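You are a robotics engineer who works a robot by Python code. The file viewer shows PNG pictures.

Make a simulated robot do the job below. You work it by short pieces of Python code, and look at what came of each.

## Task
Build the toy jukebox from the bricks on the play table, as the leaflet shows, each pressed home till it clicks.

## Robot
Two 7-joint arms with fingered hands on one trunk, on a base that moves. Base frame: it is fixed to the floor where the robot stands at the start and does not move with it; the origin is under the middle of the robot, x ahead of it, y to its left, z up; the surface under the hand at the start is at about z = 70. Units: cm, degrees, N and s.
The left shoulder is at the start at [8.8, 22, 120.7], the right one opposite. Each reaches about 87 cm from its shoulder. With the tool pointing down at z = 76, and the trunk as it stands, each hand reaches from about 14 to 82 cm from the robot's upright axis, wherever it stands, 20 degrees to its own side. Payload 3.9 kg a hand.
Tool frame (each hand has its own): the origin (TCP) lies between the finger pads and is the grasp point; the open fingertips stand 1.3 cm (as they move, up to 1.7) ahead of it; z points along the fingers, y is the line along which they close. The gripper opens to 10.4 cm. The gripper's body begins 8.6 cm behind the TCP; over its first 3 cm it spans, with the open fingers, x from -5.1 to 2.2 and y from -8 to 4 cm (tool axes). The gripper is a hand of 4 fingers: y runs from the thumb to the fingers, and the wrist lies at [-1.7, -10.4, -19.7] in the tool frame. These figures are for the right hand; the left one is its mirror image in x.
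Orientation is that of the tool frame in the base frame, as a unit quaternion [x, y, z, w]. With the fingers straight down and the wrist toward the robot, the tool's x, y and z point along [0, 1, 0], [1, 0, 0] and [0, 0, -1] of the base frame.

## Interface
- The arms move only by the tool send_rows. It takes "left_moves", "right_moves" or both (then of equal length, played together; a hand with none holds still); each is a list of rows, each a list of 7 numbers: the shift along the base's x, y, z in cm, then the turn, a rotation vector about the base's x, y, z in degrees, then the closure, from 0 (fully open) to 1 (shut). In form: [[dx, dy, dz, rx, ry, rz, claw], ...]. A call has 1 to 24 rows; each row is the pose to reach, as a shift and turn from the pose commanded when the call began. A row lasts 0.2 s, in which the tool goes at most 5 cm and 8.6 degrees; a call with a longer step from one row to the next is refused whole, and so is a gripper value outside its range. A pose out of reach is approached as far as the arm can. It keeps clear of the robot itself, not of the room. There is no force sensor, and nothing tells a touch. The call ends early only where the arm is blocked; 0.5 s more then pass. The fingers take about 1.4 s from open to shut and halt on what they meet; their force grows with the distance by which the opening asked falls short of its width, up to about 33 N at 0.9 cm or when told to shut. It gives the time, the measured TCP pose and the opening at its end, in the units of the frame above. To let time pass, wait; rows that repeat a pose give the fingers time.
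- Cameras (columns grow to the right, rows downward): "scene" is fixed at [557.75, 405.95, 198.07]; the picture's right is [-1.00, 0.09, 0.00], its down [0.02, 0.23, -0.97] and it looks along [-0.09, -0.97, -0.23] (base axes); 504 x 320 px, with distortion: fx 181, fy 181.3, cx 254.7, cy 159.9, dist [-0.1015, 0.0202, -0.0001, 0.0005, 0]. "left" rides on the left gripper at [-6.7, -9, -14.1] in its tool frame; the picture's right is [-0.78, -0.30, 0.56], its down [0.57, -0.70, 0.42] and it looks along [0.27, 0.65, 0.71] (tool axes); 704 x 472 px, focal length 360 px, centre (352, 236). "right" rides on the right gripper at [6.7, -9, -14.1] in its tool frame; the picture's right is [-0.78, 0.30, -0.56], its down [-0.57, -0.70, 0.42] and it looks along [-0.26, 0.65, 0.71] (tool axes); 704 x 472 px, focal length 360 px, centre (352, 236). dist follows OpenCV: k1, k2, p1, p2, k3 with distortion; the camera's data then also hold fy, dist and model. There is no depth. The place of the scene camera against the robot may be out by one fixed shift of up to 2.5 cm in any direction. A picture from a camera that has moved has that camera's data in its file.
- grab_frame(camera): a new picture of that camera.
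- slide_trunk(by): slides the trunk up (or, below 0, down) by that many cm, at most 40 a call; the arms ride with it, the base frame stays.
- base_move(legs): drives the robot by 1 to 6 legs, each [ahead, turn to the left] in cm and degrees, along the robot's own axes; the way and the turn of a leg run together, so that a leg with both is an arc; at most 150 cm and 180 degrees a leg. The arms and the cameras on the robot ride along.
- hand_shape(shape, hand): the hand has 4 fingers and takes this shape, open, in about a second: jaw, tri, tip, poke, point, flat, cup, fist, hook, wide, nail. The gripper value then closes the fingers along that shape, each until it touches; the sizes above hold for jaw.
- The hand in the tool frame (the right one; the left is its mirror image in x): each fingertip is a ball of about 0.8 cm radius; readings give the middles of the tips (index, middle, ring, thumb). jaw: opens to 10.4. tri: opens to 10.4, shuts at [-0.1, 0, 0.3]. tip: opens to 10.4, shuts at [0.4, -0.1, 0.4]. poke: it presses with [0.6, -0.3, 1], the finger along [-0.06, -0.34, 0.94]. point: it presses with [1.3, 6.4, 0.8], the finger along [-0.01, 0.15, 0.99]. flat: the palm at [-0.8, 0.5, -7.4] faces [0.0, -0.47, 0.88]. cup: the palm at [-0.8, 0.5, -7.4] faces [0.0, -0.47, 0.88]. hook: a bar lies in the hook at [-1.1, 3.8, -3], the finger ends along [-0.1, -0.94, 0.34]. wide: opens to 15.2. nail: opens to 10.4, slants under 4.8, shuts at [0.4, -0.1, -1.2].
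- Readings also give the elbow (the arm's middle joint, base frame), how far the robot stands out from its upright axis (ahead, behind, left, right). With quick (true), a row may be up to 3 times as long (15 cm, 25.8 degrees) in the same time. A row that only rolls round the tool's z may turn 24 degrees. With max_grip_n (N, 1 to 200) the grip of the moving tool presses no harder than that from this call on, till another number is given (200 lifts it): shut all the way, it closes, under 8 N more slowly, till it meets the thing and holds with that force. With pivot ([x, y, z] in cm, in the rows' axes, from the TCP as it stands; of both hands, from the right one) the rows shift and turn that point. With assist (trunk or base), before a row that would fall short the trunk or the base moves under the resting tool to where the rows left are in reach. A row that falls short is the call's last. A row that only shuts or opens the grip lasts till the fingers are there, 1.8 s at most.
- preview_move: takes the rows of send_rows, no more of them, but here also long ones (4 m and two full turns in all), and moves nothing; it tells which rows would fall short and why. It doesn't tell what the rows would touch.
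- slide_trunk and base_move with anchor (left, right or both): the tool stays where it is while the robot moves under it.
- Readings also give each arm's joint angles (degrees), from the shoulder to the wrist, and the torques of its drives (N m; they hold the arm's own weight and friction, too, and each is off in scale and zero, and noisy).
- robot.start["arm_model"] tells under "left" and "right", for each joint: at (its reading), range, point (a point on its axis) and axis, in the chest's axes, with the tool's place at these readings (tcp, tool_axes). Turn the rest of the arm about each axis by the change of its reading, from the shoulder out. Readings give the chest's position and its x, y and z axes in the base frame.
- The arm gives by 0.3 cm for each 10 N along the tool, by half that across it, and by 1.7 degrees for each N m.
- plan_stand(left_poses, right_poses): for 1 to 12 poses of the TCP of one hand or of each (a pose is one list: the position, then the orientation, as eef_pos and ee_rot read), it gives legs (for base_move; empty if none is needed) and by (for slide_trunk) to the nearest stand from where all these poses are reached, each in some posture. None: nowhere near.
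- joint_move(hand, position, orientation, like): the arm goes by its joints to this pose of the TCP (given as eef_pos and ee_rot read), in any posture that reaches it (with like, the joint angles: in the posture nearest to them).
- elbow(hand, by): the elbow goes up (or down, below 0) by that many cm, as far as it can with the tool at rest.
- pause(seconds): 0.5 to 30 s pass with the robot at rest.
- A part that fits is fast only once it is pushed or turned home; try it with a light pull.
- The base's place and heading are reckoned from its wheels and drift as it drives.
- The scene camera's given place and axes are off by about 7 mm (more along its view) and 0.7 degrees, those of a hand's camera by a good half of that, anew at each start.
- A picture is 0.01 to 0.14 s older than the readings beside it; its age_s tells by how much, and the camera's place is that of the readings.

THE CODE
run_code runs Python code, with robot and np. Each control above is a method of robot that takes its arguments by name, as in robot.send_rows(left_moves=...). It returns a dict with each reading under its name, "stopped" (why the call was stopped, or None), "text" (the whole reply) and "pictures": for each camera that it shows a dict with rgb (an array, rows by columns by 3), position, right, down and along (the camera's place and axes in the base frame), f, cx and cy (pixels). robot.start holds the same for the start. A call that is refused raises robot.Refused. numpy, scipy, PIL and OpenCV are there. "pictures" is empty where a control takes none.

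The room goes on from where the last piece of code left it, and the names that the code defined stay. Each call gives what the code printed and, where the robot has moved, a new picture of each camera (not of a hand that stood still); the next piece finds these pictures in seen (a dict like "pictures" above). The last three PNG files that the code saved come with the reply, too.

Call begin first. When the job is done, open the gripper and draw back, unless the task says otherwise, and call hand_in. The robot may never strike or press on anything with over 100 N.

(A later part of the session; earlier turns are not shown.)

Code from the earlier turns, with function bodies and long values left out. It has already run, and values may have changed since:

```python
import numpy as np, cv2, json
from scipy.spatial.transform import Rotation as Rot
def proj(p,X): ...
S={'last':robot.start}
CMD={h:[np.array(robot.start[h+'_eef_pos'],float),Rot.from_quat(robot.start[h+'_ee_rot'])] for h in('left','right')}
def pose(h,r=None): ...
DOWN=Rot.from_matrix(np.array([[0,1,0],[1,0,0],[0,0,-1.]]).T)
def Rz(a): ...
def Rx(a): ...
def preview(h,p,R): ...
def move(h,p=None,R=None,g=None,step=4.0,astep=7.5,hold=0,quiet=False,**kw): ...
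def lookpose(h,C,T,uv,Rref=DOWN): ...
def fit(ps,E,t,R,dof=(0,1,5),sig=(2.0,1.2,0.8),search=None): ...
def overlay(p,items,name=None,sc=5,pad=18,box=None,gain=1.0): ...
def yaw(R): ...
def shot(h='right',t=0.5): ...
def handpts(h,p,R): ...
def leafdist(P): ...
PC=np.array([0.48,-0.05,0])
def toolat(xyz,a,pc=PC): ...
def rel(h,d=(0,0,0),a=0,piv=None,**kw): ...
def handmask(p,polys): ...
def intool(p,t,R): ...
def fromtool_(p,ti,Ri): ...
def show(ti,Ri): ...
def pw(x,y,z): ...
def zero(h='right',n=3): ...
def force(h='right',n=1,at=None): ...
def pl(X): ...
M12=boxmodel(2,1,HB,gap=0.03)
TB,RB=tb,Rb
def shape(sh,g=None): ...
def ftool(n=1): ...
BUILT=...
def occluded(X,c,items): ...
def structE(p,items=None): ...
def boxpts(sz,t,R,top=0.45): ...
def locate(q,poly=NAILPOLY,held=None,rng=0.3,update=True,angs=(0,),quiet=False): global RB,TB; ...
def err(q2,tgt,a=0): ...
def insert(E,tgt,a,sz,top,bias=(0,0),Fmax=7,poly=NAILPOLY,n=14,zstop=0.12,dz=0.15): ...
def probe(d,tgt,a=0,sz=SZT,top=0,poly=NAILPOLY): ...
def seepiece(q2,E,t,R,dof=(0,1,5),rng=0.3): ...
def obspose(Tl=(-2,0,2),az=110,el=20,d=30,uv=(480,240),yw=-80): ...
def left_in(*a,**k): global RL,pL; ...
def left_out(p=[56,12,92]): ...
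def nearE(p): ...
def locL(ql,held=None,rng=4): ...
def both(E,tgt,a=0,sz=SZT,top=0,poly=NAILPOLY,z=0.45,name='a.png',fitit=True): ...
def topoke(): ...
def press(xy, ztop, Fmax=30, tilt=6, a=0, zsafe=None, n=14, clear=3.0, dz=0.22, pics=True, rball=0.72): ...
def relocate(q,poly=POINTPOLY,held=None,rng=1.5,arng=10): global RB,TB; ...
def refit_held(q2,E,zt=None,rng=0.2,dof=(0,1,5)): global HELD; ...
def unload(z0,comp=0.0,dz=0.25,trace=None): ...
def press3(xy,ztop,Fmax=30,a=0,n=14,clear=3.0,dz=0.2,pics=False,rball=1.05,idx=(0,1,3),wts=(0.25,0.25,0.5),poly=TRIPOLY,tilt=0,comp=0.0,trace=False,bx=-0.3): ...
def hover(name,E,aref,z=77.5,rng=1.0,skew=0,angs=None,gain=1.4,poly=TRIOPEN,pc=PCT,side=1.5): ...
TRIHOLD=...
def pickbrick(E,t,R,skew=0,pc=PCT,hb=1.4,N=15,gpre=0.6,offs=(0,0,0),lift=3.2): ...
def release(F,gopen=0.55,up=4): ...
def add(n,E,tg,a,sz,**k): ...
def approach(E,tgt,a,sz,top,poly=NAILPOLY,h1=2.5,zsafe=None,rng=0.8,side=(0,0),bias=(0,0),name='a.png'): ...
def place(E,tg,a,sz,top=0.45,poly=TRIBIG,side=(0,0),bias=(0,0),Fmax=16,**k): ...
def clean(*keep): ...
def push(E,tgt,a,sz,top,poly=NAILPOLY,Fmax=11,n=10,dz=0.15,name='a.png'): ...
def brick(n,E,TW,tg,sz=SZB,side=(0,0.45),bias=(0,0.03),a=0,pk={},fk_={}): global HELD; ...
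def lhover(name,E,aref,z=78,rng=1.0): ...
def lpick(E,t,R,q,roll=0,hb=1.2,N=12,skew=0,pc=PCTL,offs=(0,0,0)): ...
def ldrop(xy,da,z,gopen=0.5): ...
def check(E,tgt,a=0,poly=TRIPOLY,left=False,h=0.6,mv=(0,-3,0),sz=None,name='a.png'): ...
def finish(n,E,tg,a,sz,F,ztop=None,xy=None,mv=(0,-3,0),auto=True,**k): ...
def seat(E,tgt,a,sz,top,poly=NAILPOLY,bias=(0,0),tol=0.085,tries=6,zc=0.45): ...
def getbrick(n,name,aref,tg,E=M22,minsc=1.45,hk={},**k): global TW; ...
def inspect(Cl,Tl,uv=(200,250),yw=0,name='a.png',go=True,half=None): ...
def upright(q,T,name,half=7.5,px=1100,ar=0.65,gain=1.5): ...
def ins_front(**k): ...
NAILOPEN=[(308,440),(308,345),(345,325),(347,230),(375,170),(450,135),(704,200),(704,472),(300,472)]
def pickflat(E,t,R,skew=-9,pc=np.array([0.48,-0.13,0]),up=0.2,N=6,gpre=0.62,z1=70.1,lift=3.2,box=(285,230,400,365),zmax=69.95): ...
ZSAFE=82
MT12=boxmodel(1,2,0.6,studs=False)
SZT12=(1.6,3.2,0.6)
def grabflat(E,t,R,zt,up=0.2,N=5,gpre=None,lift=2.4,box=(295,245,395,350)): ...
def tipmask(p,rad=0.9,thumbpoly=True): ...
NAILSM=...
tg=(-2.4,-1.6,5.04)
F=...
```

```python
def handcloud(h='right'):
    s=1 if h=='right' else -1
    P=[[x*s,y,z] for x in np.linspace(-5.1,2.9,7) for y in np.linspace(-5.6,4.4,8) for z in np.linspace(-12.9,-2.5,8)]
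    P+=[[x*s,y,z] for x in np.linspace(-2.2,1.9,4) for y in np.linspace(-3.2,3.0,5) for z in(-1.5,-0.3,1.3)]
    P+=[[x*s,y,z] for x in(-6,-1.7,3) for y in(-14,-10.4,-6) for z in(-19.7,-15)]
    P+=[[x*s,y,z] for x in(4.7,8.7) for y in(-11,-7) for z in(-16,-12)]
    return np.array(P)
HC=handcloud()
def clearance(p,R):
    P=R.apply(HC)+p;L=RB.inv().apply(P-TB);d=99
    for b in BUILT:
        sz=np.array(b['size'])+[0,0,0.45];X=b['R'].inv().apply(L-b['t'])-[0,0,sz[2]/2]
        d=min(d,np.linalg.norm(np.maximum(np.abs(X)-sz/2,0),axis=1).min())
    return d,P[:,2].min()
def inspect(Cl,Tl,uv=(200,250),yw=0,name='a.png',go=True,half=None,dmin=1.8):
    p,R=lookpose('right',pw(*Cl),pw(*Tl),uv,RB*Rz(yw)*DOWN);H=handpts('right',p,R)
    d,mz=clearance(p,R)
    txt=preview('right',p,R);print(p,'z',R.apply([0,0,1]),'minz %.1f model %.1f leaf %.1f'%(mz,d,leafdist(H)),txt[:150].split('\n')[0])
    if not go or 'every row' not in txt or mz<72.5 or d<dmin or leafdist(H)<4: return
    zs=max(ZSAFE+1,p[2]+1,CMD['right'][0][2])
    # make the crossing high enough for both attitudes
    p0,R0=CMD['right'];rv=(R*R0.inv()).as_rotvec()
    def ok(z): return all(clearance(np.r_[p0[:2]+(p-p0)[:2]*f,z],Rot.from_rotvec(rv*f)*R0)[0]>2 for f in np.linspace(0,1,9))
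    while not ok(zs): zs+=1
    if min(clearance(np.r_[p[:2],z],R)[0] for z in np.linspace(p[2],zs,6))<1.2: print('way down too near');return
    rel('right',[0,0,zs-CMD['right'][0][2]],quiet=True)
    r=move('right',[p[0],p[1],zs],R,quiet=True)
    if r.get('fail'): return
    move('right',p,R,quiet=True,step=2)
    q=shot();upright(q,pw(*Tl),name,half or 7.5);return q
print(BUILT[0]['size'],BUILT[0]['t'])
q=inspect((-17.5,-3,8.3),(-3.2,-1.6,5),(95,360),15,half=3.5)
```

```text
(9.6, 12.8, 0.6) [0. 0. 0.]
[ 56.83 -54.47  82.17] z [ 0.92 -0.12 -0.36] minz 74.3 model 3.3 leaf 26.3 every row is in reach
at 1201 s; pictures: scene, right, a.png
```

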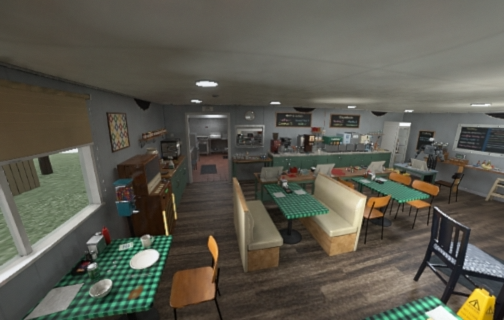

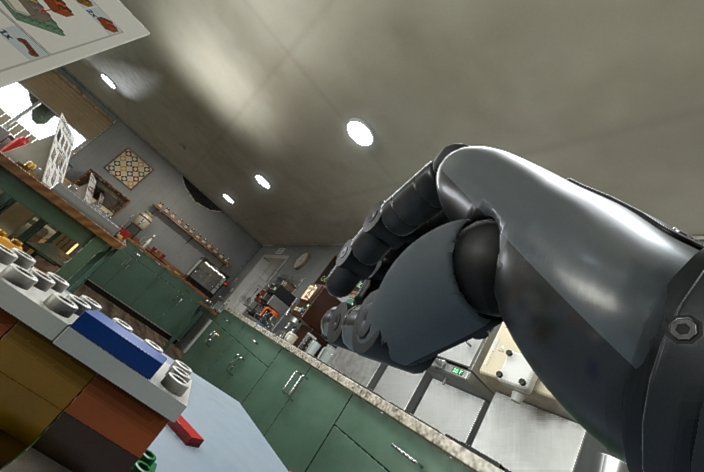

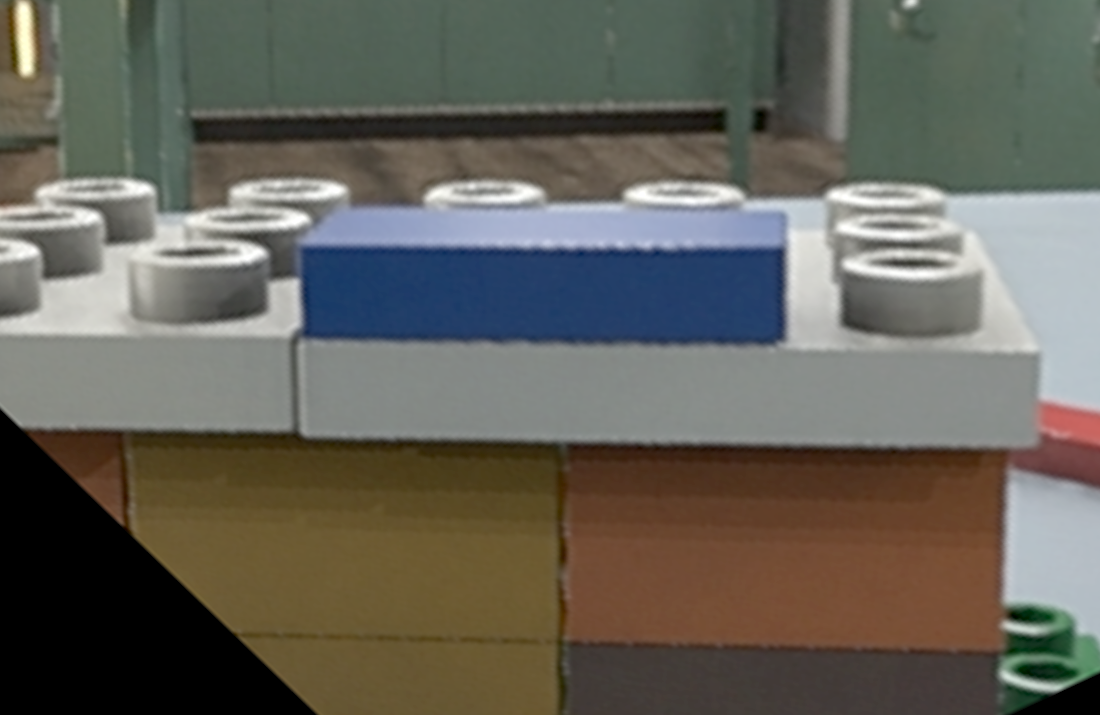

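```python
QA=q
def upright_from(p_=None):
    pass
def leave(z=None,a=0,xy=None):
    # lift, then bring the tool back to pointing down over the model's front
    p0,R0=CMD['right'];R=RB*Rz(a)*DOWN;rv=(R*R0.inv()).as_rotvec();p=pw(-2,-2,0) if xy is None else np.r_[xy,0]
    zs=max(p0[2]+1,z or ZSAFE)
    def ok(z): return all(clearance(np.r_[p0[:2]+(p-p0)[:2]*f,z],Rot.from_rotvec(rv*f)*R0)[0]>2.5 for f in np.linspace(0,1,9))
    while not ok(zs): zs+=1
    rel('right',[0,0,zs-p0[2]],quiet=True);return move('right',np.r_[p[:2],zs],R,quiet=True)
leave()
seq=press3((-2.4,-1.6),5.04+0.6,Fmax=15,rball=0.85,bx=-0.45,idx=(0,1),wts=(.5,.5),dz=0.15,n=16)
q=inspect((-17.5,-3,8.3),(-3.2,-1.6,5),(95,360),15,half=3.5)
```

```text
-0N z+0.41 (-0.4,-0.0) | -0N z+0.21 (-0.4,-0.0) | -0N z+0.07 (-0.5,+0.0) | 3N z+0.03 (-0.6,+0.0) | 6N z+0.02 (-0.5,-0.0) | 9N z+0.01 (-0.5,+0.0) | 9N z+0.09 (-0.5,+0.0) | 13N z+0.08 (-0.4,+0.1) | 13N z+0.04 (-0.4,+0.1) | 18N z+0.02 (-0.5,-0.0) | tips [[0.72, 0.85, 0.33], [-1.12, 0.9, 0.39]] plate moved [-0.04  0.06]
[ 56.87 -54.4   82.17] z [ 0.92 -0.12 -0.36] minz 74.3 model 3.3 leaf 26.3 every row is in reach
at 1222 s; pictures: scene, a.png
```

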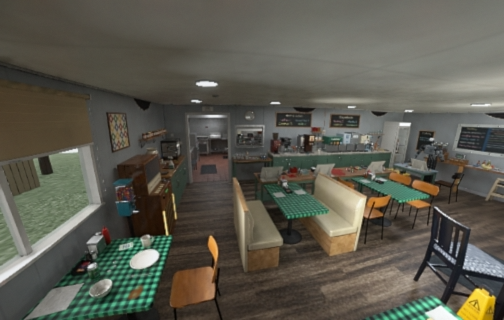

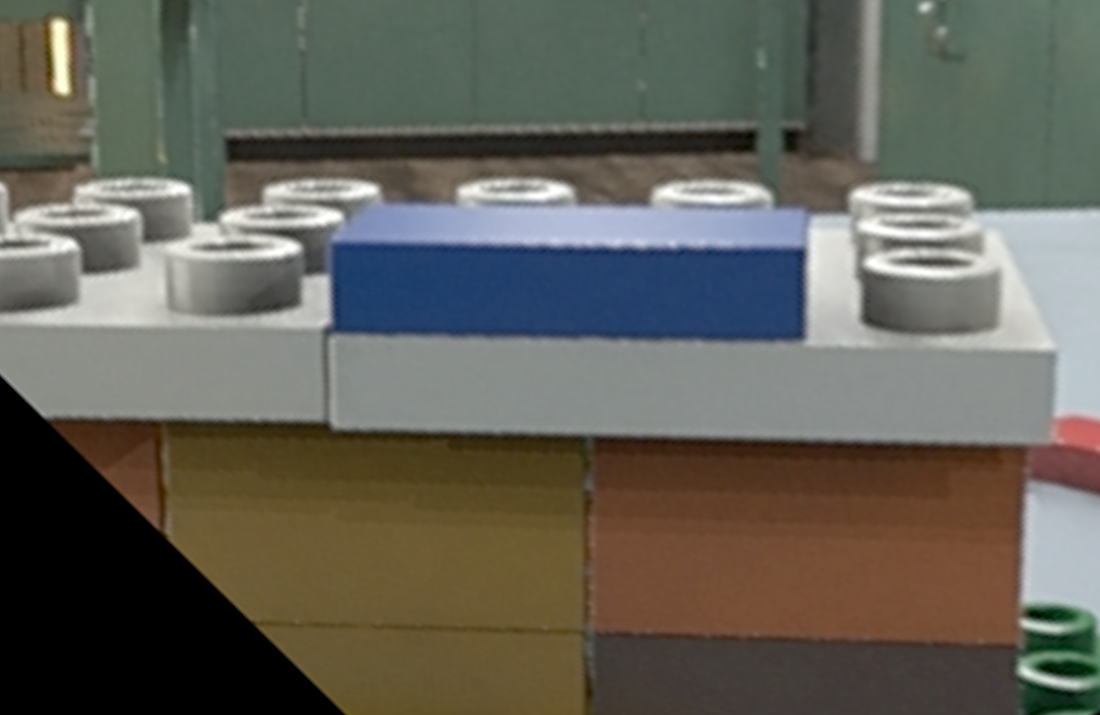

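```python
leave()
seq=press3((0.75,-2.4),5.04+0.45,Fmax=24,rball=0.8,bx=0,idx=(0,1),wts=(.5,.5),dz=0.2,n=14,tilt=12)
q=inspect((-17.5,-3,8.3),(-3.2,-1.6,5),(95,360),15,half=3.5)
```

```text
1N z+0.53 (-0.2,+0.1) | 1N z+0.33 (-0.3,+0.2) | 0N z+0.10 (-0.2,+0.2) | 5N z-0.01 (-0.1,+0.2) | 6N z-0.01 (-0.1,+0.2) | 9N z-0.01 (-0.1,+0.2) | 12N z-0.04 (-0.0,+0.2) | 15N z-0.08 (-0.0,+0.2) | 21N z-0.06 (-0.0,+0.2) | 24N z-0.06 (-0.1,+0.2) | tips [[0.72, 0.7, 0.37], [-1.16, 0.88, 0.38]] plate moved [-0.05  0.09]
[ 57.31 -54.44  82.17] z [ 0.92 -0.12 -0.36] minz 74.3 model 3.3 leaf 26.1 every row is in reach
at 1246 s; pictures: scene, right, a.png
```

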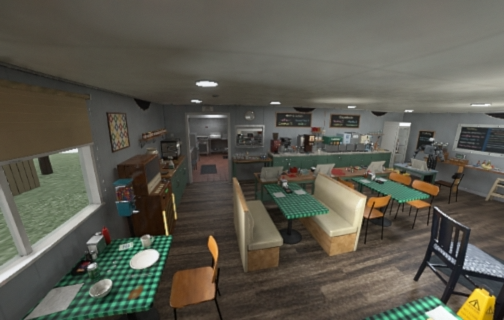

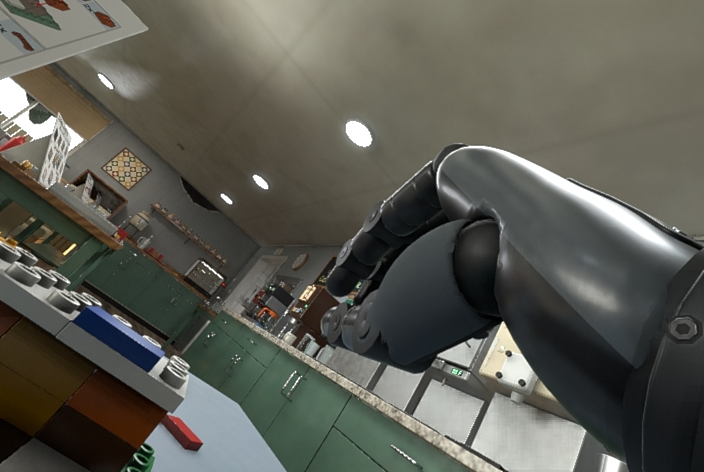

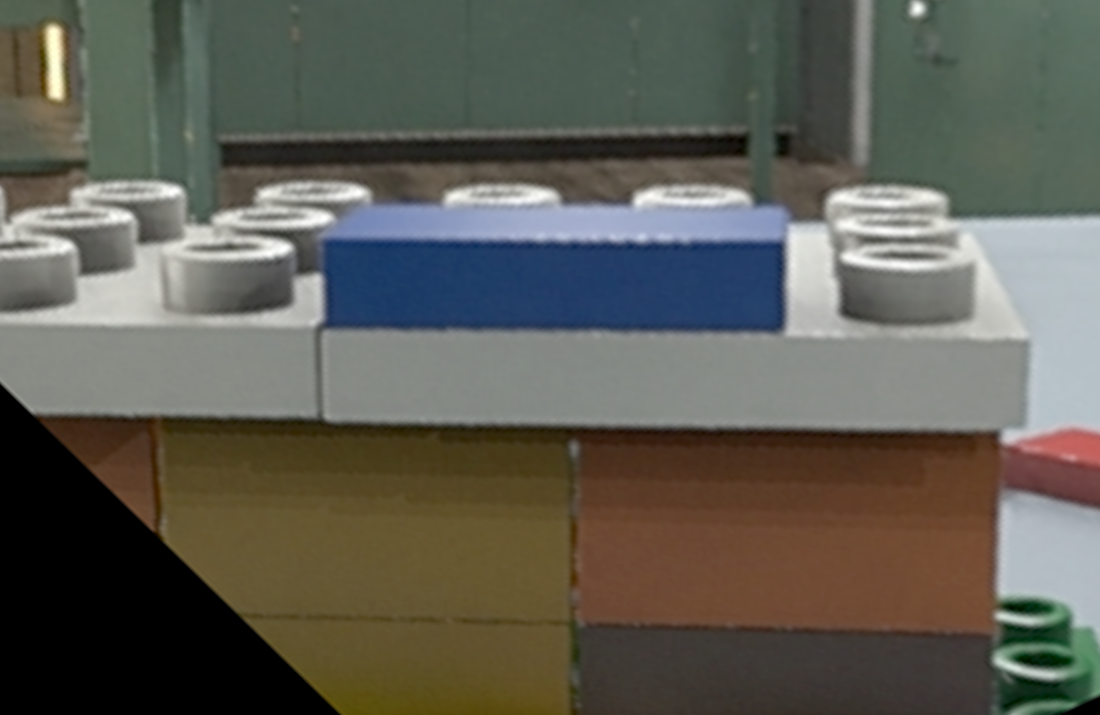

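```python
leave()
shape('nail',0.72)
pp,RR=toolat([71.2,-55.8,69.6],-64,PC);print(clearance(pp,RR),preview('right',pp,RR)[:200])
ZSAFE=83
TW=hover('redT',MT12,-64,z=77,skew=-12,poly=NAILOPEN,pc=PC,angs=list(range(-20,21,4)),rng=1.2,side=1.0)
```

```text
nail [[0.9, 2.06, -1.22], [-1.08, -0.37, -4.63], [-3.05, -0.72, -5.42], [0.09, -2.32, -1.29]] 2.91
(np.float64(1.280909050820221), np.float64(68.3)) every row is in reach
right fingertips at the last pose, as now bent (base frame): [[72.6, -57.5, 70.8], [69.7, -56.1, 74.2], [67.9, -56.7, 75.0], [69.9, -53.9, 70.9]]
redT [ 71.34 -55.57  70.  ] -51.6 1.81 [10.4, 38.5, -33.6, 89.0, 2.0, -85.6, 103.9]
at 1255 s; pictures: scene, right, a.png
```

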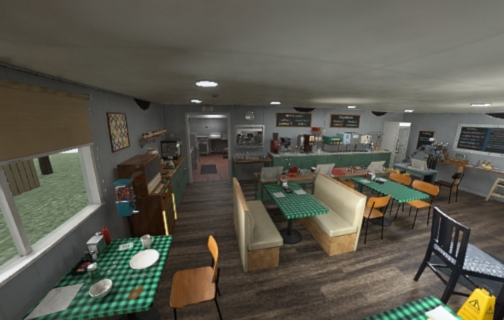

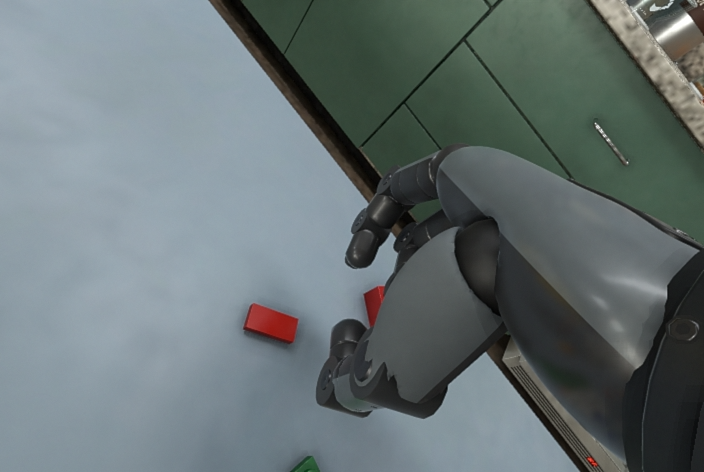

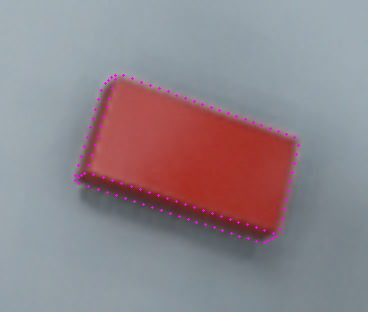

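```python
def touch2(dz=-0.12,n=12,zok=69.9):
    zero('right',2)
    for k in range(n):
        rel('right',[0,0,dz],quiet=True,hold=1);F=force();z=pose('right')[0][2];print('%.2f:%.1f'%(z,F[2]),end=' ')
        if F[2]>4.5 or (F[2]>2.2 and z<zok): break
    print();return ftool()[0][2]
def getflat(E,t,R,skew=-12,pc=np.array([0.44,-0.15,0]),gpre=0.78,N=5,box=(295,245,395,350),up=0.22):
    pp,RR=toolat([t[0],t[1],71.0],yaw(R)+skew,pc)
    off=ftool()[0]-CMD['right'][0]
    move('right',pp-off+[0,0,2.5],RR,quiet=True,step=2);move('right',pp-off,RR,quiet=True,step=1.3)
    q=shot();tipmask(q);t,R,s=fit(q,E,t,R,search=(0.4,0.1,[0]),sig=(1.2,0.8));print('in tool',show(*intool(q,t,R)),round(s,2))
    pp,RR=toolat([t[0],t[1],70.35],yaw(R)+skew,pc)
    move('right',CMD['right'][0]+pp-q['ftool'][0],RR,quiet=True,hold=1);rel('right',[0,0,-0.15],quiet=True,hold=1)
    zt=touch2();print('touch z',zt)
    if zt>69.95:
        rel('right',[0,0,1],quiet=True);q=shot();overlay(q,[(E,t,R)],'a.png',sc=4,box=box,gain=1.4);print('touched too high');return None
    return grabflat(E,t,R,zt,up=up,N=N,gpre=gpre,box=box)
HELD=getflat(MT12,*TW)
```

```text
in tool pos [ 0.47 -0.18  1.05] rot(hand axes fwd,left,up) [ 0.31 -0.02 11.45] 1.63
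70.07:0.3 69.96:0.3 69.95:0.6 69.90:0.4 69.58:0.5 69.53:2.0 69.50:3.7 
touch z 69.46945774059998
before pos [ 0.53 -0.04 -0.28] rot(hand axes fwd,left,up) [ 0.31 -0.11 12.6 ] 1.59 [ 70.93 -56.02  69.72]
closed 0.98 [0.81, 1.13, -1.13] [0.0, -1.6, -1.35]
gripped pos [ 0.55 -0.37 -0.34] rot(hand axes fwd,left,up) [ 0.24 -0.05 13.24] 1.53
lifted pos [ 0.6  -0.48 -0.34] rot(hand axes fwd,left,up) [ 0.25 -0.04 10.96] 1.75 z 72.18 cmd 72.04 op 0.89 idx [0.79, 1.0, -1.22] th [0.0, -1.6, -1.35] tq [10.96, 6.14, 5.55, 5.09, -1.34, -0.17, 0.0]
6dof   pos [ 0.41 -0.07  0.21] rot(hand axes fwd,left,up) [ 2.01 -8.45 11.37] 1.96
at 1270 s; pictures: scene, right, a.png
```

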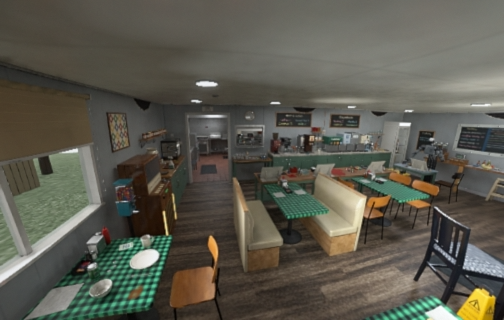

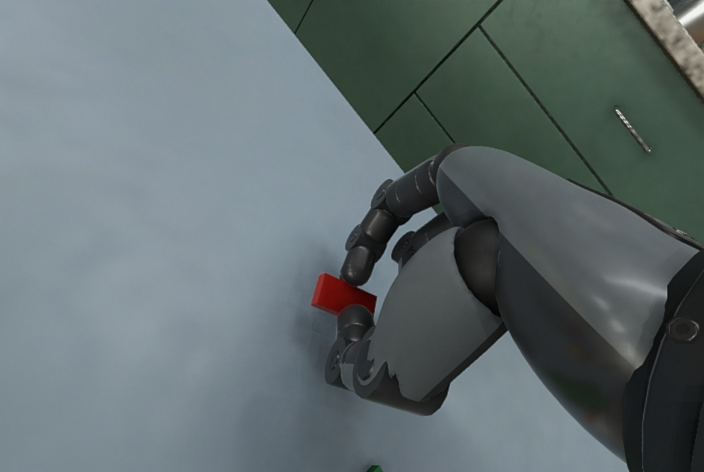

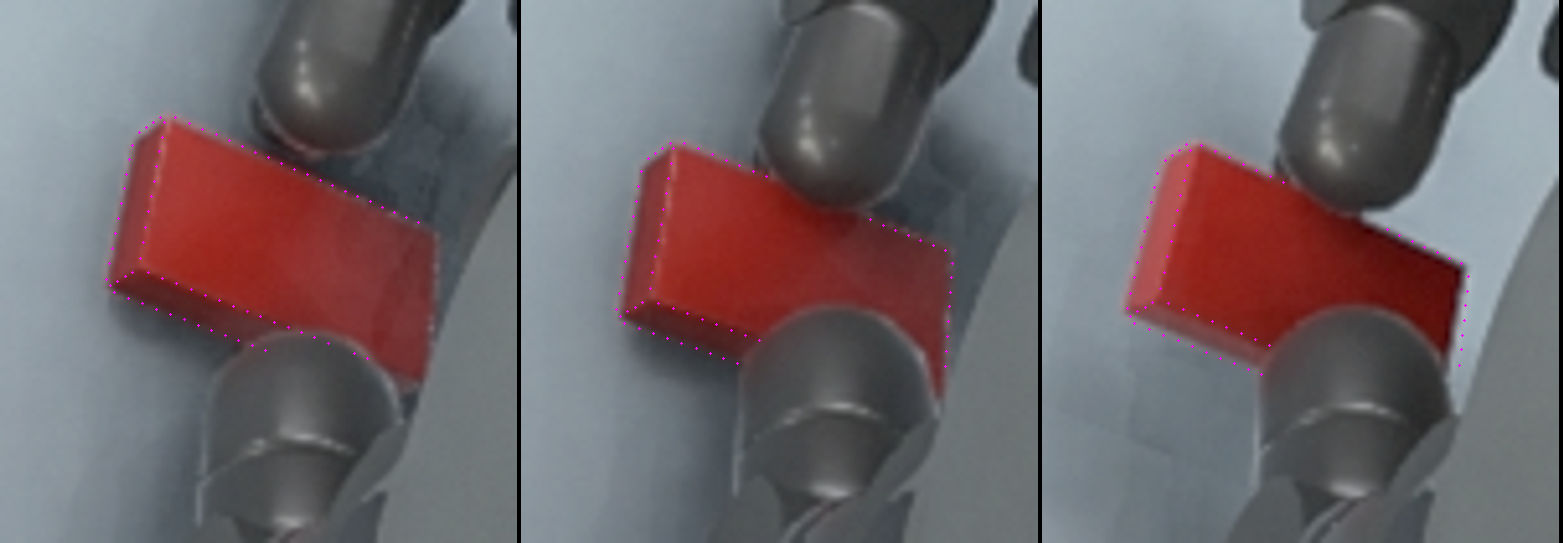

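```python
rel('right',[0,0,6],step=1.0,quiet=True)
q=shot();tipmask(q);print(q['tips'])
ti,Ri=HELD
ray=ti-np.array([6.7,-9,-14.1]);ray/=ray[2]
for z in(-0.3,-0.2,-0.1,0):
    t0=ti+ray*(z-ti[2]);t,R,s=fit(q,MT12,*fromtool_(q,t0,Ri),dof=(0,1,5),sig=(1.0,0.8));print(z,show(*intool(q,t,R)),round(s,2),end=' || ')
    t,R,s=fit(q,MT12,t,R,dof=(0,1,3,4,5),sig=(1.0,0.8));print(show(*intool(q,t,R)),round(s,2))
HELD=(ti+ray*(-0.17-ti[2]),Ri)
tg=(-2.4,1.6,5.04)
q2=approach(MT12,tg,0,SZT12,0,poly=NAILSM,side=(0,0.2),bias=(0,0.04))
```

```text
[[0.79, 1.0, -1.22], [-1.15, -0.22, -5.5], [-3.03, -0.51, -6.32], [0.0, -1.6, -1.35]]
-0.3 pos [ 0.58 -0.46 -0.3 ] rot(hand axes fwd,left,up) [ 0.25 -0.04 10.95] 1.92 || pos [ 0.62 -0.44 -0.3 ] rot(hand axes fwd,left,up) [ 3.93 -4.85 11.64] 2.01
-0.2 pos [ 0.54 -0.39 -0.2 ] rot(hand axes fwd,left,up) [ 0.24 -0.04 10.99] 1.97 || pos [ 0.57 -0.36 -0.2 ] rot(hand axes fwd,left,up) [ 3.34 -5.29 11.57] 2.04
-0.1 pos [ 0.5  -0.33 -0.1 ] rot(hand axes fwd,left,up) [ 0.24 -0.05 11.21] 2.01 || pos [ 0.53 -0.3  -0.1 ] rot(hand axes fwd,left,up) [ 2.6  -5.4  11.63] 2.07
0 pos [ 0.47 -0.26 -0.  ] rot(hand axes fwd,left,up) [ 0.24 -0.04 11.09] 2.03 || pos [ 0.48 -0.23 -0.  ] rot(hand axes fwd,left,up) [ 1.98 -5.53 11.34] 2.09
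  plate d [0.88 0.11 0.2 ] 0.13 score 1.66 held pos [ 0.55 -0.37 -0.17] rot(hand axes fwd,left,up) [ 0.24 -0.04 10.6 ] 1.98
err [-0.9   0.21  2.94] [-0.44 -0.09 -0.47] [-7.9, 51.2, -46.0, 118.9, -11.4, -69.6, 87.8]
err [0.02 0.21 0.99] [-0.06  0.01  0.1 ] 1.66
err [0.02 0.06 0.81] [ 0.   -0.01  0.06] 1.71
at 1279 s; pictures: scene, right, a.png
```

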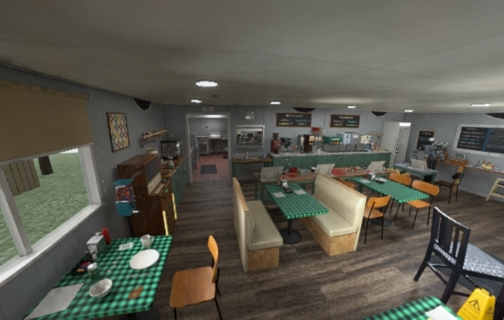

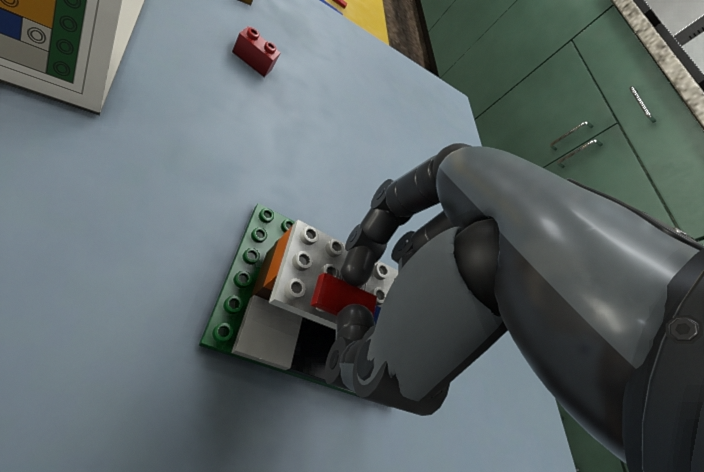

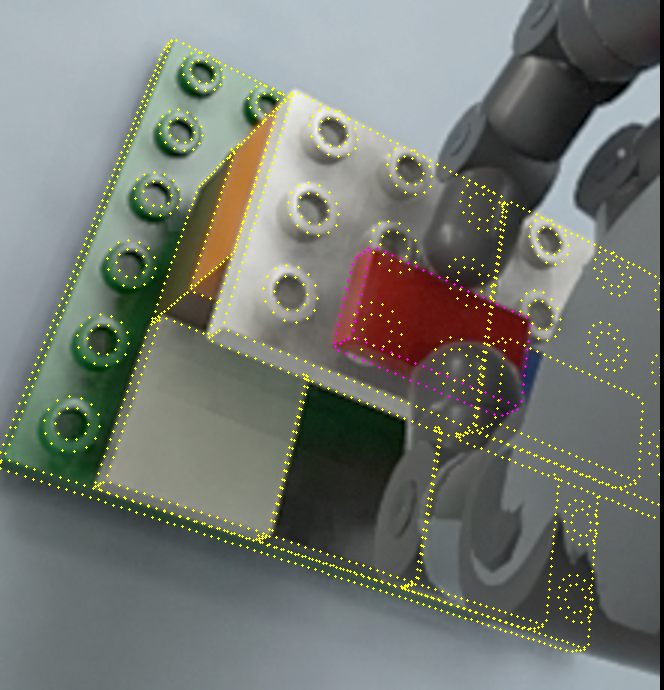

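```python
print(TB,yaw(RB),S['last']['chest position'])
q2,em,F=seat(MT12,tg,0,SZT12,0,poly=NAILSM,bias=(0,0.04))
if np.abs(em).max()<0.11:
    q2,F=push(MT12,tg,0,SZT12,0,poly=NAILSM,Fmax=9,dz=0.12)
    qq=q2.copy();tipmask(qq);e,ea,t,R=err(q2,tg,0);t3,R3,s=fit(qq,MT12,t,R,dof=range(6),sig=(1.0,0.8));print(pl(t3)-tg,(RB.inv()*R3).as_rotvec(degrees=True),s,q2['tips'])
```

```text
[ 60.08 -46.13  69.97] -7.609957631371414 [13.51, -24.36, 125.26]
touch: pred [ 0.1  -0.03  0.47] seen [ 0.19 -0.05] yaw -1.2 F 3.6 sc 1.68/1.44
held pos [ 0.59 -0.39 -0.17] rot(hand axes fwd,left,up) [ 0.25 -0.04  8.73] 1.37
touch: pred [0.02 0.08 0.51] seen [-0.02  0.05] yaw 2.1 F 2.7 sc 1.70/1.54
3N (+0.00,+0.08,0.50) z0.41 | 5N (-0.03,+0.07,0.39) z0.36 | 5N (-0.02,+0.06,0.26) z0.29 | 7N (-0.01,+0.07,0.19) z0.15 | 8N (+0.02,+0.07,0.14) z0.13 | 11N (+0.03,+0.06,0.11) z0.15 | op 0.98
[ 0.03 -0.05  0.08] [ 2.83 -1.14  0.88] 1.7603335610541542 [[0.84, 0.88, -1.27], [-1.15, -0.22, -5.5], [-3.03, -0.51, -6.32], [0.0, -1.61, -1.43]]
at 1288 s; pictures: scene, right, a.png
```

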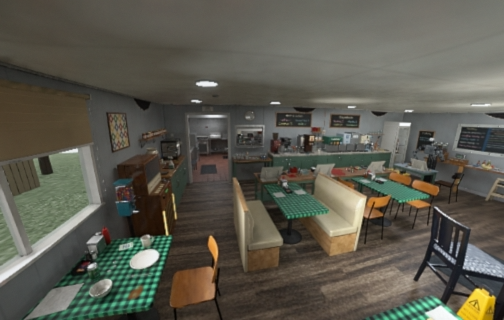

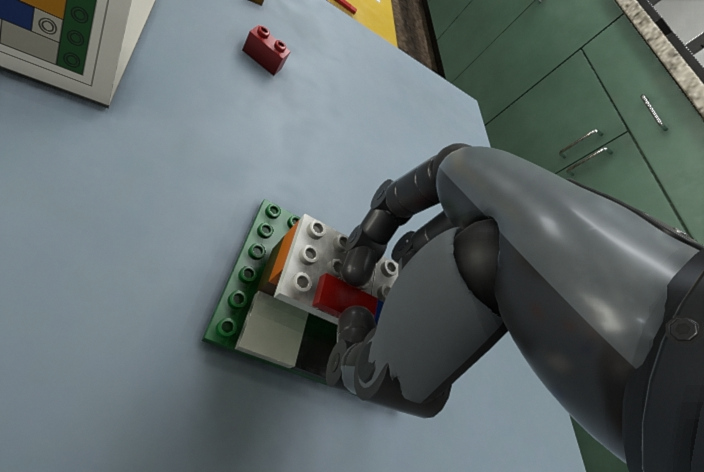

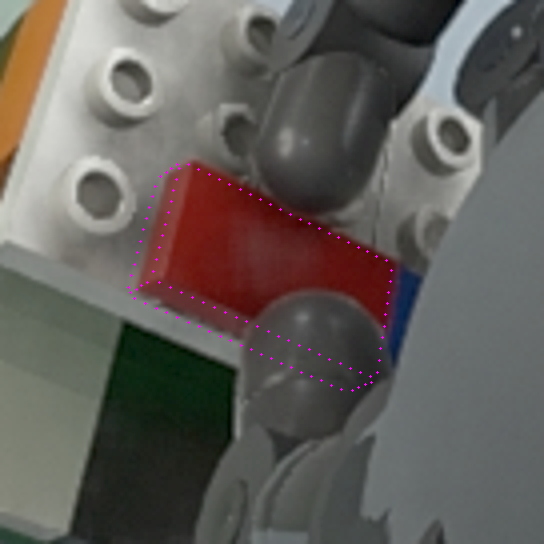

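```python
release(F,gopen=0.83,up=3.5)
rel('right',[0,0,1.5],quiet=True);shape('tri',0.96)
add('redT',MT12,tg,0,SZT12)
seq=press3((-2.4,1.6),5.04+0.6,Fmax=13,rball=0.85,bx=-0.1,idx=(0,1),wts=(.5,.5),dz=0.15)
z1,cs=check(MT12,tg,0,mv=(0,-3,0),h=0.4,name='c.png')
q=inspect((-19,-1,8.5),(-3.2,0,5),(110,340),15,half=5.3)
```

```text
tri [[0.71, 0.99, 0.32], [-1.13, 0.97, 0.39], [-3.08, -0.67, -5.39], [0.01, -1.04, 0.24]] 0.39
-0N z+0.40 (-0.1,-0.0) | 1N z+0.29 (-0.1,-0.0) | 2N z+0.27 (-0.1,-0.0) | 4N z+0.16 (-0.1,+0.0) | 5N z+0.13 (-0.1,+0.1) | 7N z+0.03 (-0.1,+0.1) | 12N z+0.02 (-0.1,+0.1) | 14N z+0.03 (-0.1,+0.0) | tips [[0.73, 0.87, 0.41], [-1.18, 0.99, 0.39]] plate moved [0.14 0.04]
over home 0.09 (1.93); corners FL FR BL BR [-0.02  0.11 -0.09  0.03] (1.94) struct 1.81 plate [ 60.03 -46.07] -7.2
[ 56.85 -52.77  81.91] z [ 0.91 -0.15 -0.39] minz 74.7 model 2.9 leaf 25.0 every row is in reach
at 1313 s; pictures: scene, right, c.png, a.png
```

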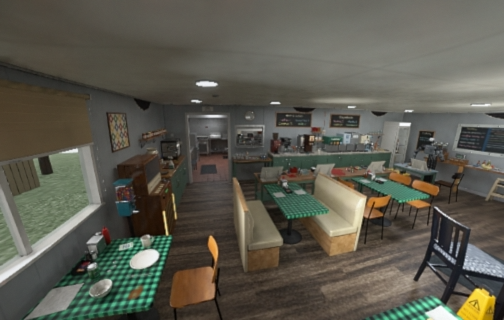

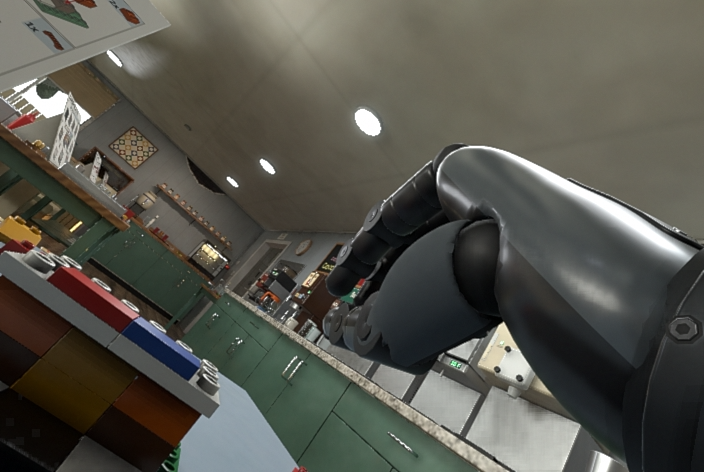

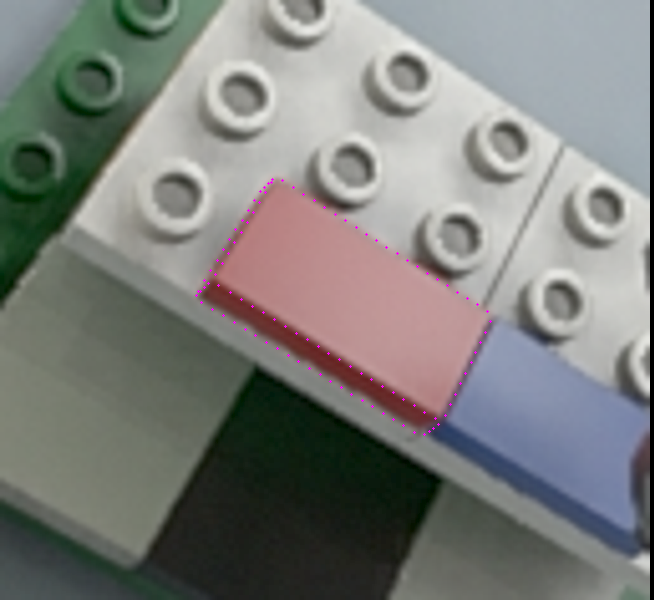

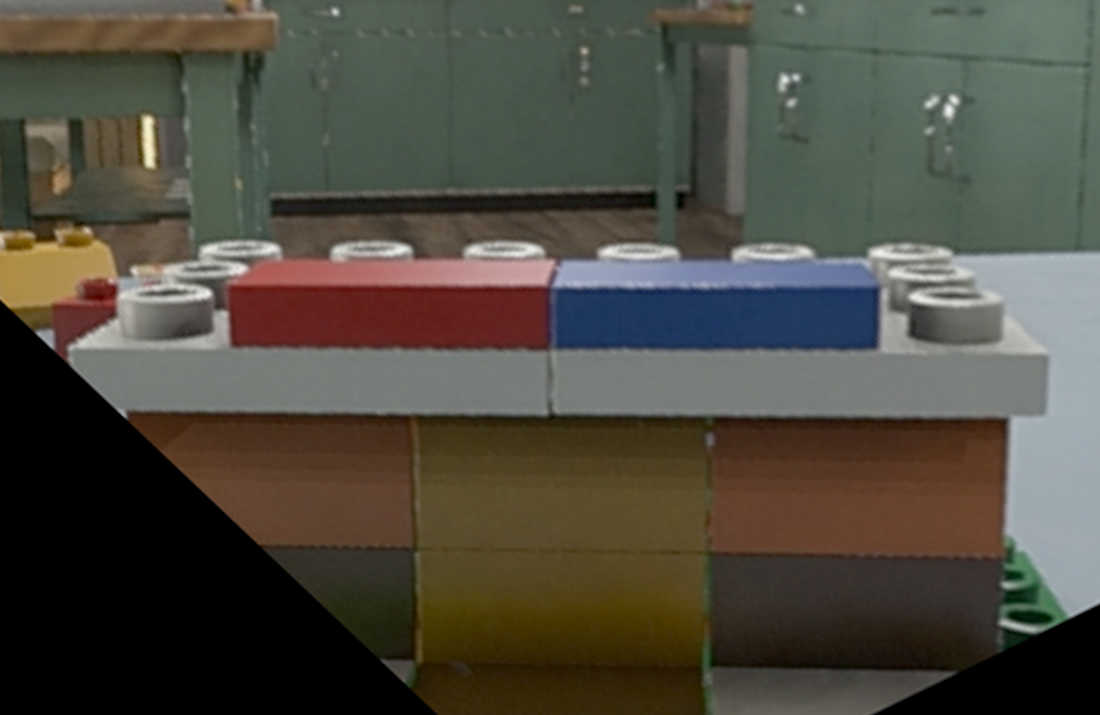

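```python
leave()
shape('tip',0.55)
pp,RR=toolat([79.7,-37.6,71.8],63,PC);print(clearance(pp,RR),leafdist(RR.apply(HC)+pp),preview('right',pp,RR)[:200])
print(min(leafdist(RR.apply(HC)+pp+[0,0,z]) for z in range(0,13)))
TW=hover('red12A',M12,63,z=78,skew=-10,poly=NAILOPEN,pc=PC,angs=list(range(-8,9,4)),rng=1.0,side=1.0)
```

```text
tip [[1.08, 3.02, 0.42], [-1.1, -0.38, -4.66], [-3.08, -0.67, -5.39], [-0.05, -3.14, 0.31]] 4.54
(np.float64(9.939504648810175), np.float64(70.5)) 3.396545666318352 every row is in reach
right fingertips at the last pose, as now bent (base frame): [[80.7, -34.6, 71.4], [81.0, -38.6, 76.4], [82.5, -39.7, 77.2], [78.7, -40.6, 71.5]]
2.8957562884283345
red12A [ 79.8  -37.74  70.  ] 73.3 1.72 [47.6, 42.6, -59.8, 61.9, 96.0, -41.9, -46.9]
at 1324 s; pictures: scene, right, a.png
```

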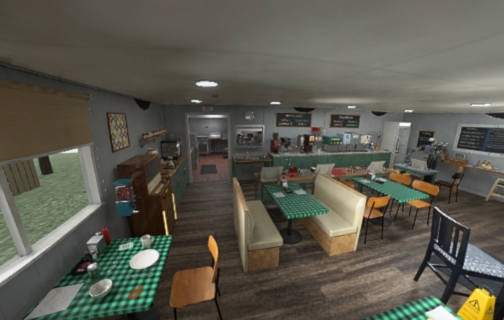

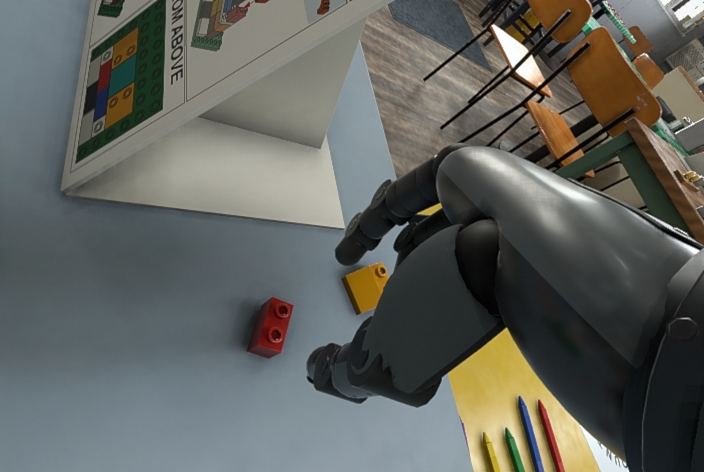

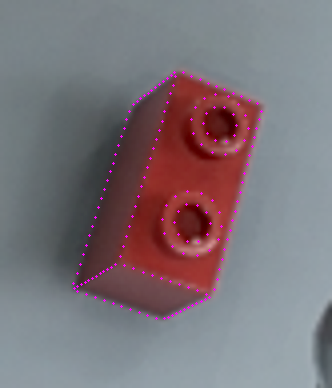

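```python
PCP=np.array([0.5,-0.06,0])
HELD=pickbrick(M12,*TW,skew=-12,pc=PCP,hb=1.42,N=14,gpre=0.61)
```

```text
in tool pos [ 0.7  -0.19  2.15] rot(hand axes fwd,left,up) [ 0.23  0.15 11.86] 1.69
before pos [ 0.44 -0.04  1.83] rot(hand axes fwd,left,up) [ 0.19  0.04 12.42] 1.64
closed 2.3 [0.79, 1.92, 0.46] [-0.19, -2.28, 0.25]
gripped pos [ 0.3  -0.11  1.83] rot(hand axes fwd,left,up) [ 0.19  0.04 16.96] 1.55
lifted pos [ 0.33 -0.1   1.83] rot(hand axes fwd,left,up) [ 0.19  0.04 15.79] 1.96 2.32
6dof   pos [ 0.28 -0.08  1.86] rot(hand axes fwd,left,up) [-1.07  0.17 15.73] 1.99
at 1332 s; pictures: scene, right, b.png
```

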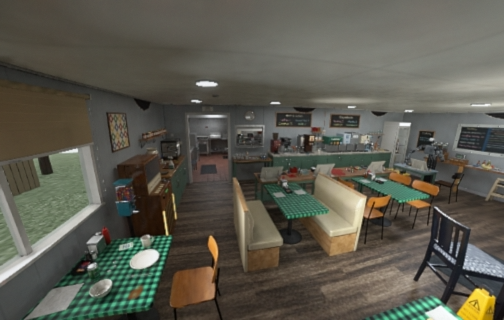

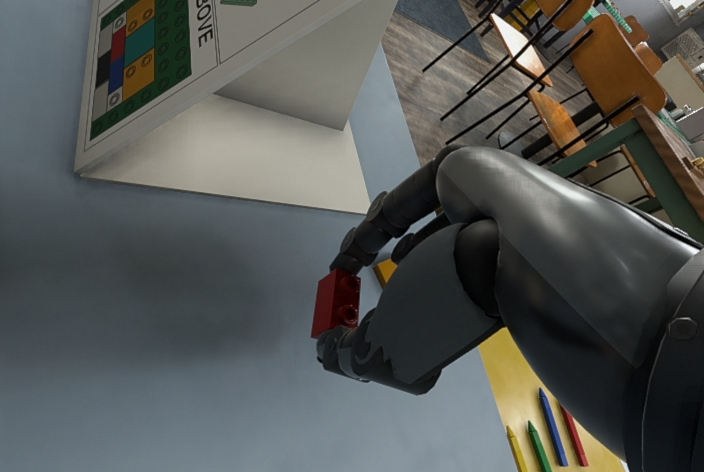

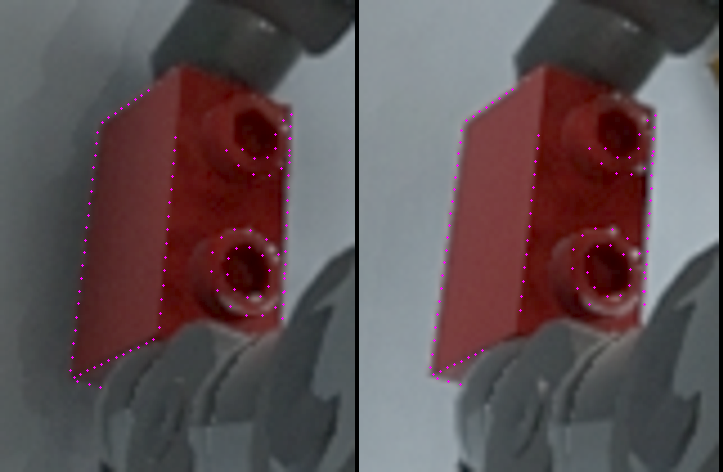

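```python
def tipmask(p,rad=0.9,thumbpoly=True):
    sh=S['last']['right_shape']
    if sh in('nail','tip'):
        tt,Rt=p['ftool'];m=np.zeros((472,704),np.uint8)
        for i,sg in(((0,1),(3,-1)) if sh=='nail' else ((3,-1),)):
            for k in(0,0.6,1.2,1.8):
                d=np.array([0,sg*0.75,-0.66]) if sh=='nail' else np.array([0,sg*0.35,-0.95])
                X=tt+Rt.apply(np.array(p['tips'][i])+d*k);u=proj(p,X);z=(X-p['position'])@p['along']
                cv2.circle(m,(int(u[0]),int(u[1])),int(rad*360/z),1,-1)
        P=[(325,345),(362,335),(372,300),(385,270),(410,240),(704,200),(704,472),(315,472)]
        if S['last']['right_opening']<1.6: P=[(325,345),(362,335),(376,325),(381,298),(392,268),(410,240),(704,200),(704,472),(315,472)]
        if sh=='tip': P=[(325,345),(355,325),(374,305),(385,275),(410,240),(704,200),(704,472),(315,472)]
        cv2.fillPoly(m,[np.array(P,np.int32)],1);p['mask']=m>0
    else: p['mask']=handmask(p,[TRIHOLD])
TIPPOLY=[(313,365),(315,330),(328,265),(340,232),(368,200),(385,180),(450,135),(704,200),(704,472),(520,472),(440,400),(370,392),(330,378)]
SZ12=(3.2,1.6,1.92)
rel('right',[0,-4,2],quiet=True,step=2)
tg=(0,-4.0,5.04)
q2=approach(M12,tg,0,SZ12,0.45,poly=TIPPOLY)
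```

```text
plate d [ 0.05 -0.08  0.12] -0.13 score 1.76 held pos [ 0.36 -0.13  1.83] rot(hand axes fwd,left,up) [ 0.19  0.05 14.43] 1.92
err [0.02 0.02 2.85] [-0.34 -0.02 -1.3 ] [-5.7, 62.9, -43.7, 120.2, -2.1, -66.6, 93.6]
err [-0.05 -0.05  1.05] [ 0.11  0.04 -0.3 ] 1.69
at 1340 s; pictures: scene, right, a.png
```

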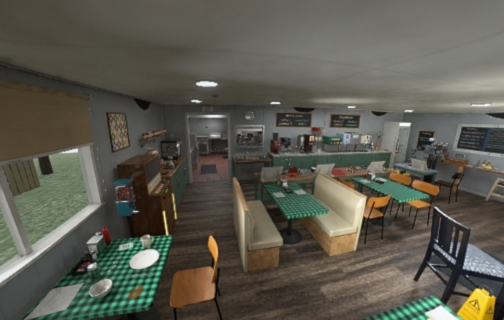

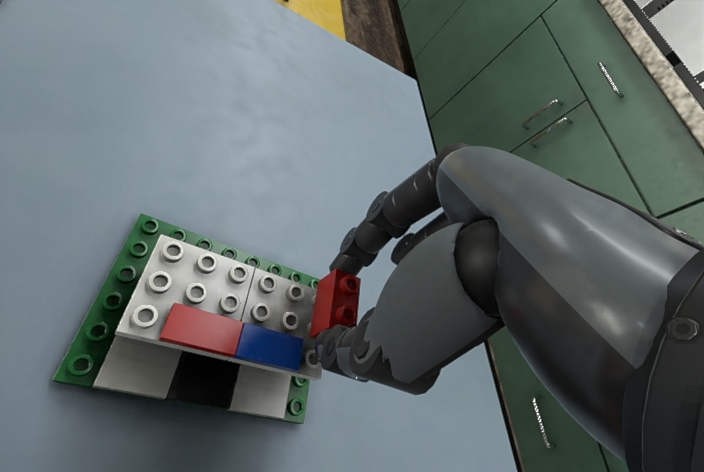

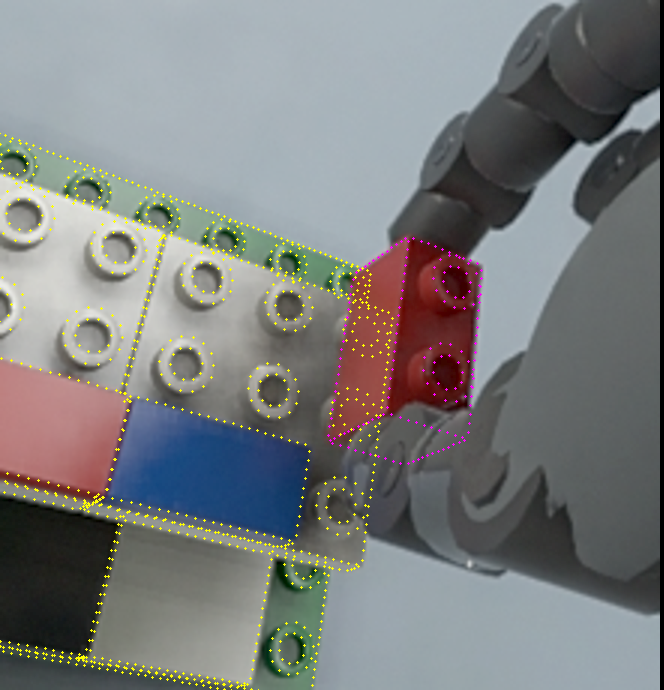

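```python
FOCUS=None
_structE0=structE if '_structE0' not in globals() else _structE0
def structE(p,items=None):
    E=_structE0(p,items)
    if FOCUS is not None: E=E[np.linalg.norm(E[:,:3]-FOCUS[0],axis=1)<FOCUS[1]]
    return E
q=shot(t=0)
for rad in(30,9,7,5.5):
    FOCUS=(np.array(tg),rad);q2=locate(q,TIPPOLY,(*HELD[:2],SZ12,0.45),update=False);print(len(q2['E']),err(q2,tg,0)[:2])
FOCUS=(np.array(tg),7)
q2,em,F=seat(M12,tg,0,SZ12,0.45,poly=TIPPOLY)
if np.abs(em).max()<0.11:
    q2,F=push(M12,tg,0,SZ12,0.45,poly=TIPPOLY,Fmax=13,dz=0.15)
    qq=q2.copy();tipmask(qq);e,ea,t,R=err(q2,tg,0);t3,R3,s=fit(qq,M12,t,R,dof=range(6),sig=(1.0,0.8));print(pl(t3)-tg,(RB.inv()*R3).as_rotvec(degrees=True),s,q2['tips'])
```

```text
plate d [ 0.   -0.    0.12] 0.0 score 1.7 2010 (array([-0.05, -0.05,  1.05]), array([ 0.11,  0.04, -0.31]))
  plate d [-0.   -0.    0.14] 0.07 score 1.75 1473 (array([-0.06, -0.05,  1.04]), array([ 0.11,  0.04, -0.37]))
  plate d [-0.   -0.01  0.13] -0.05 score 1.79 996 (array([-0.05, -0.04,  1.05]), array([ 0.11,  0.04, -0.25]))
  plate d [-0.02  0.01  0.19] -0.21 score 1.76 585 (array([-0.02, -0.06,  0.99]), array([ 0.11,  0.04, -0.1 ]))
touch: pred [ 0.04 -0.    0.18] seen [0.06 0.01] yaw 0.2 F 3.8 sc 1.83/1.64
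6N (+0.03,+0.04,0.13) z0.17 | 6N (+0.04,+0.02,-0.03) z0.03 | 6N (+0.03,+0.07,-0.09) z-0.09 | 11N (+0.04,+0.06,-0.10) z-0.12 | 14N (+0.04,+0.07,-0.12) z-0.12 | op 2.33
[ 0.2  -0.18 -0.2 ] [-4.35 -2.23  1.01] 1.6929715500238993 [[0.79, 1.87, 0.41], [-1.1, -0.16, -5.76], [-2.93, -0.38, -6.44], [-0.01, -2.2, 0.3]]
at 1348 s; pictures: scene, right, a.png
```

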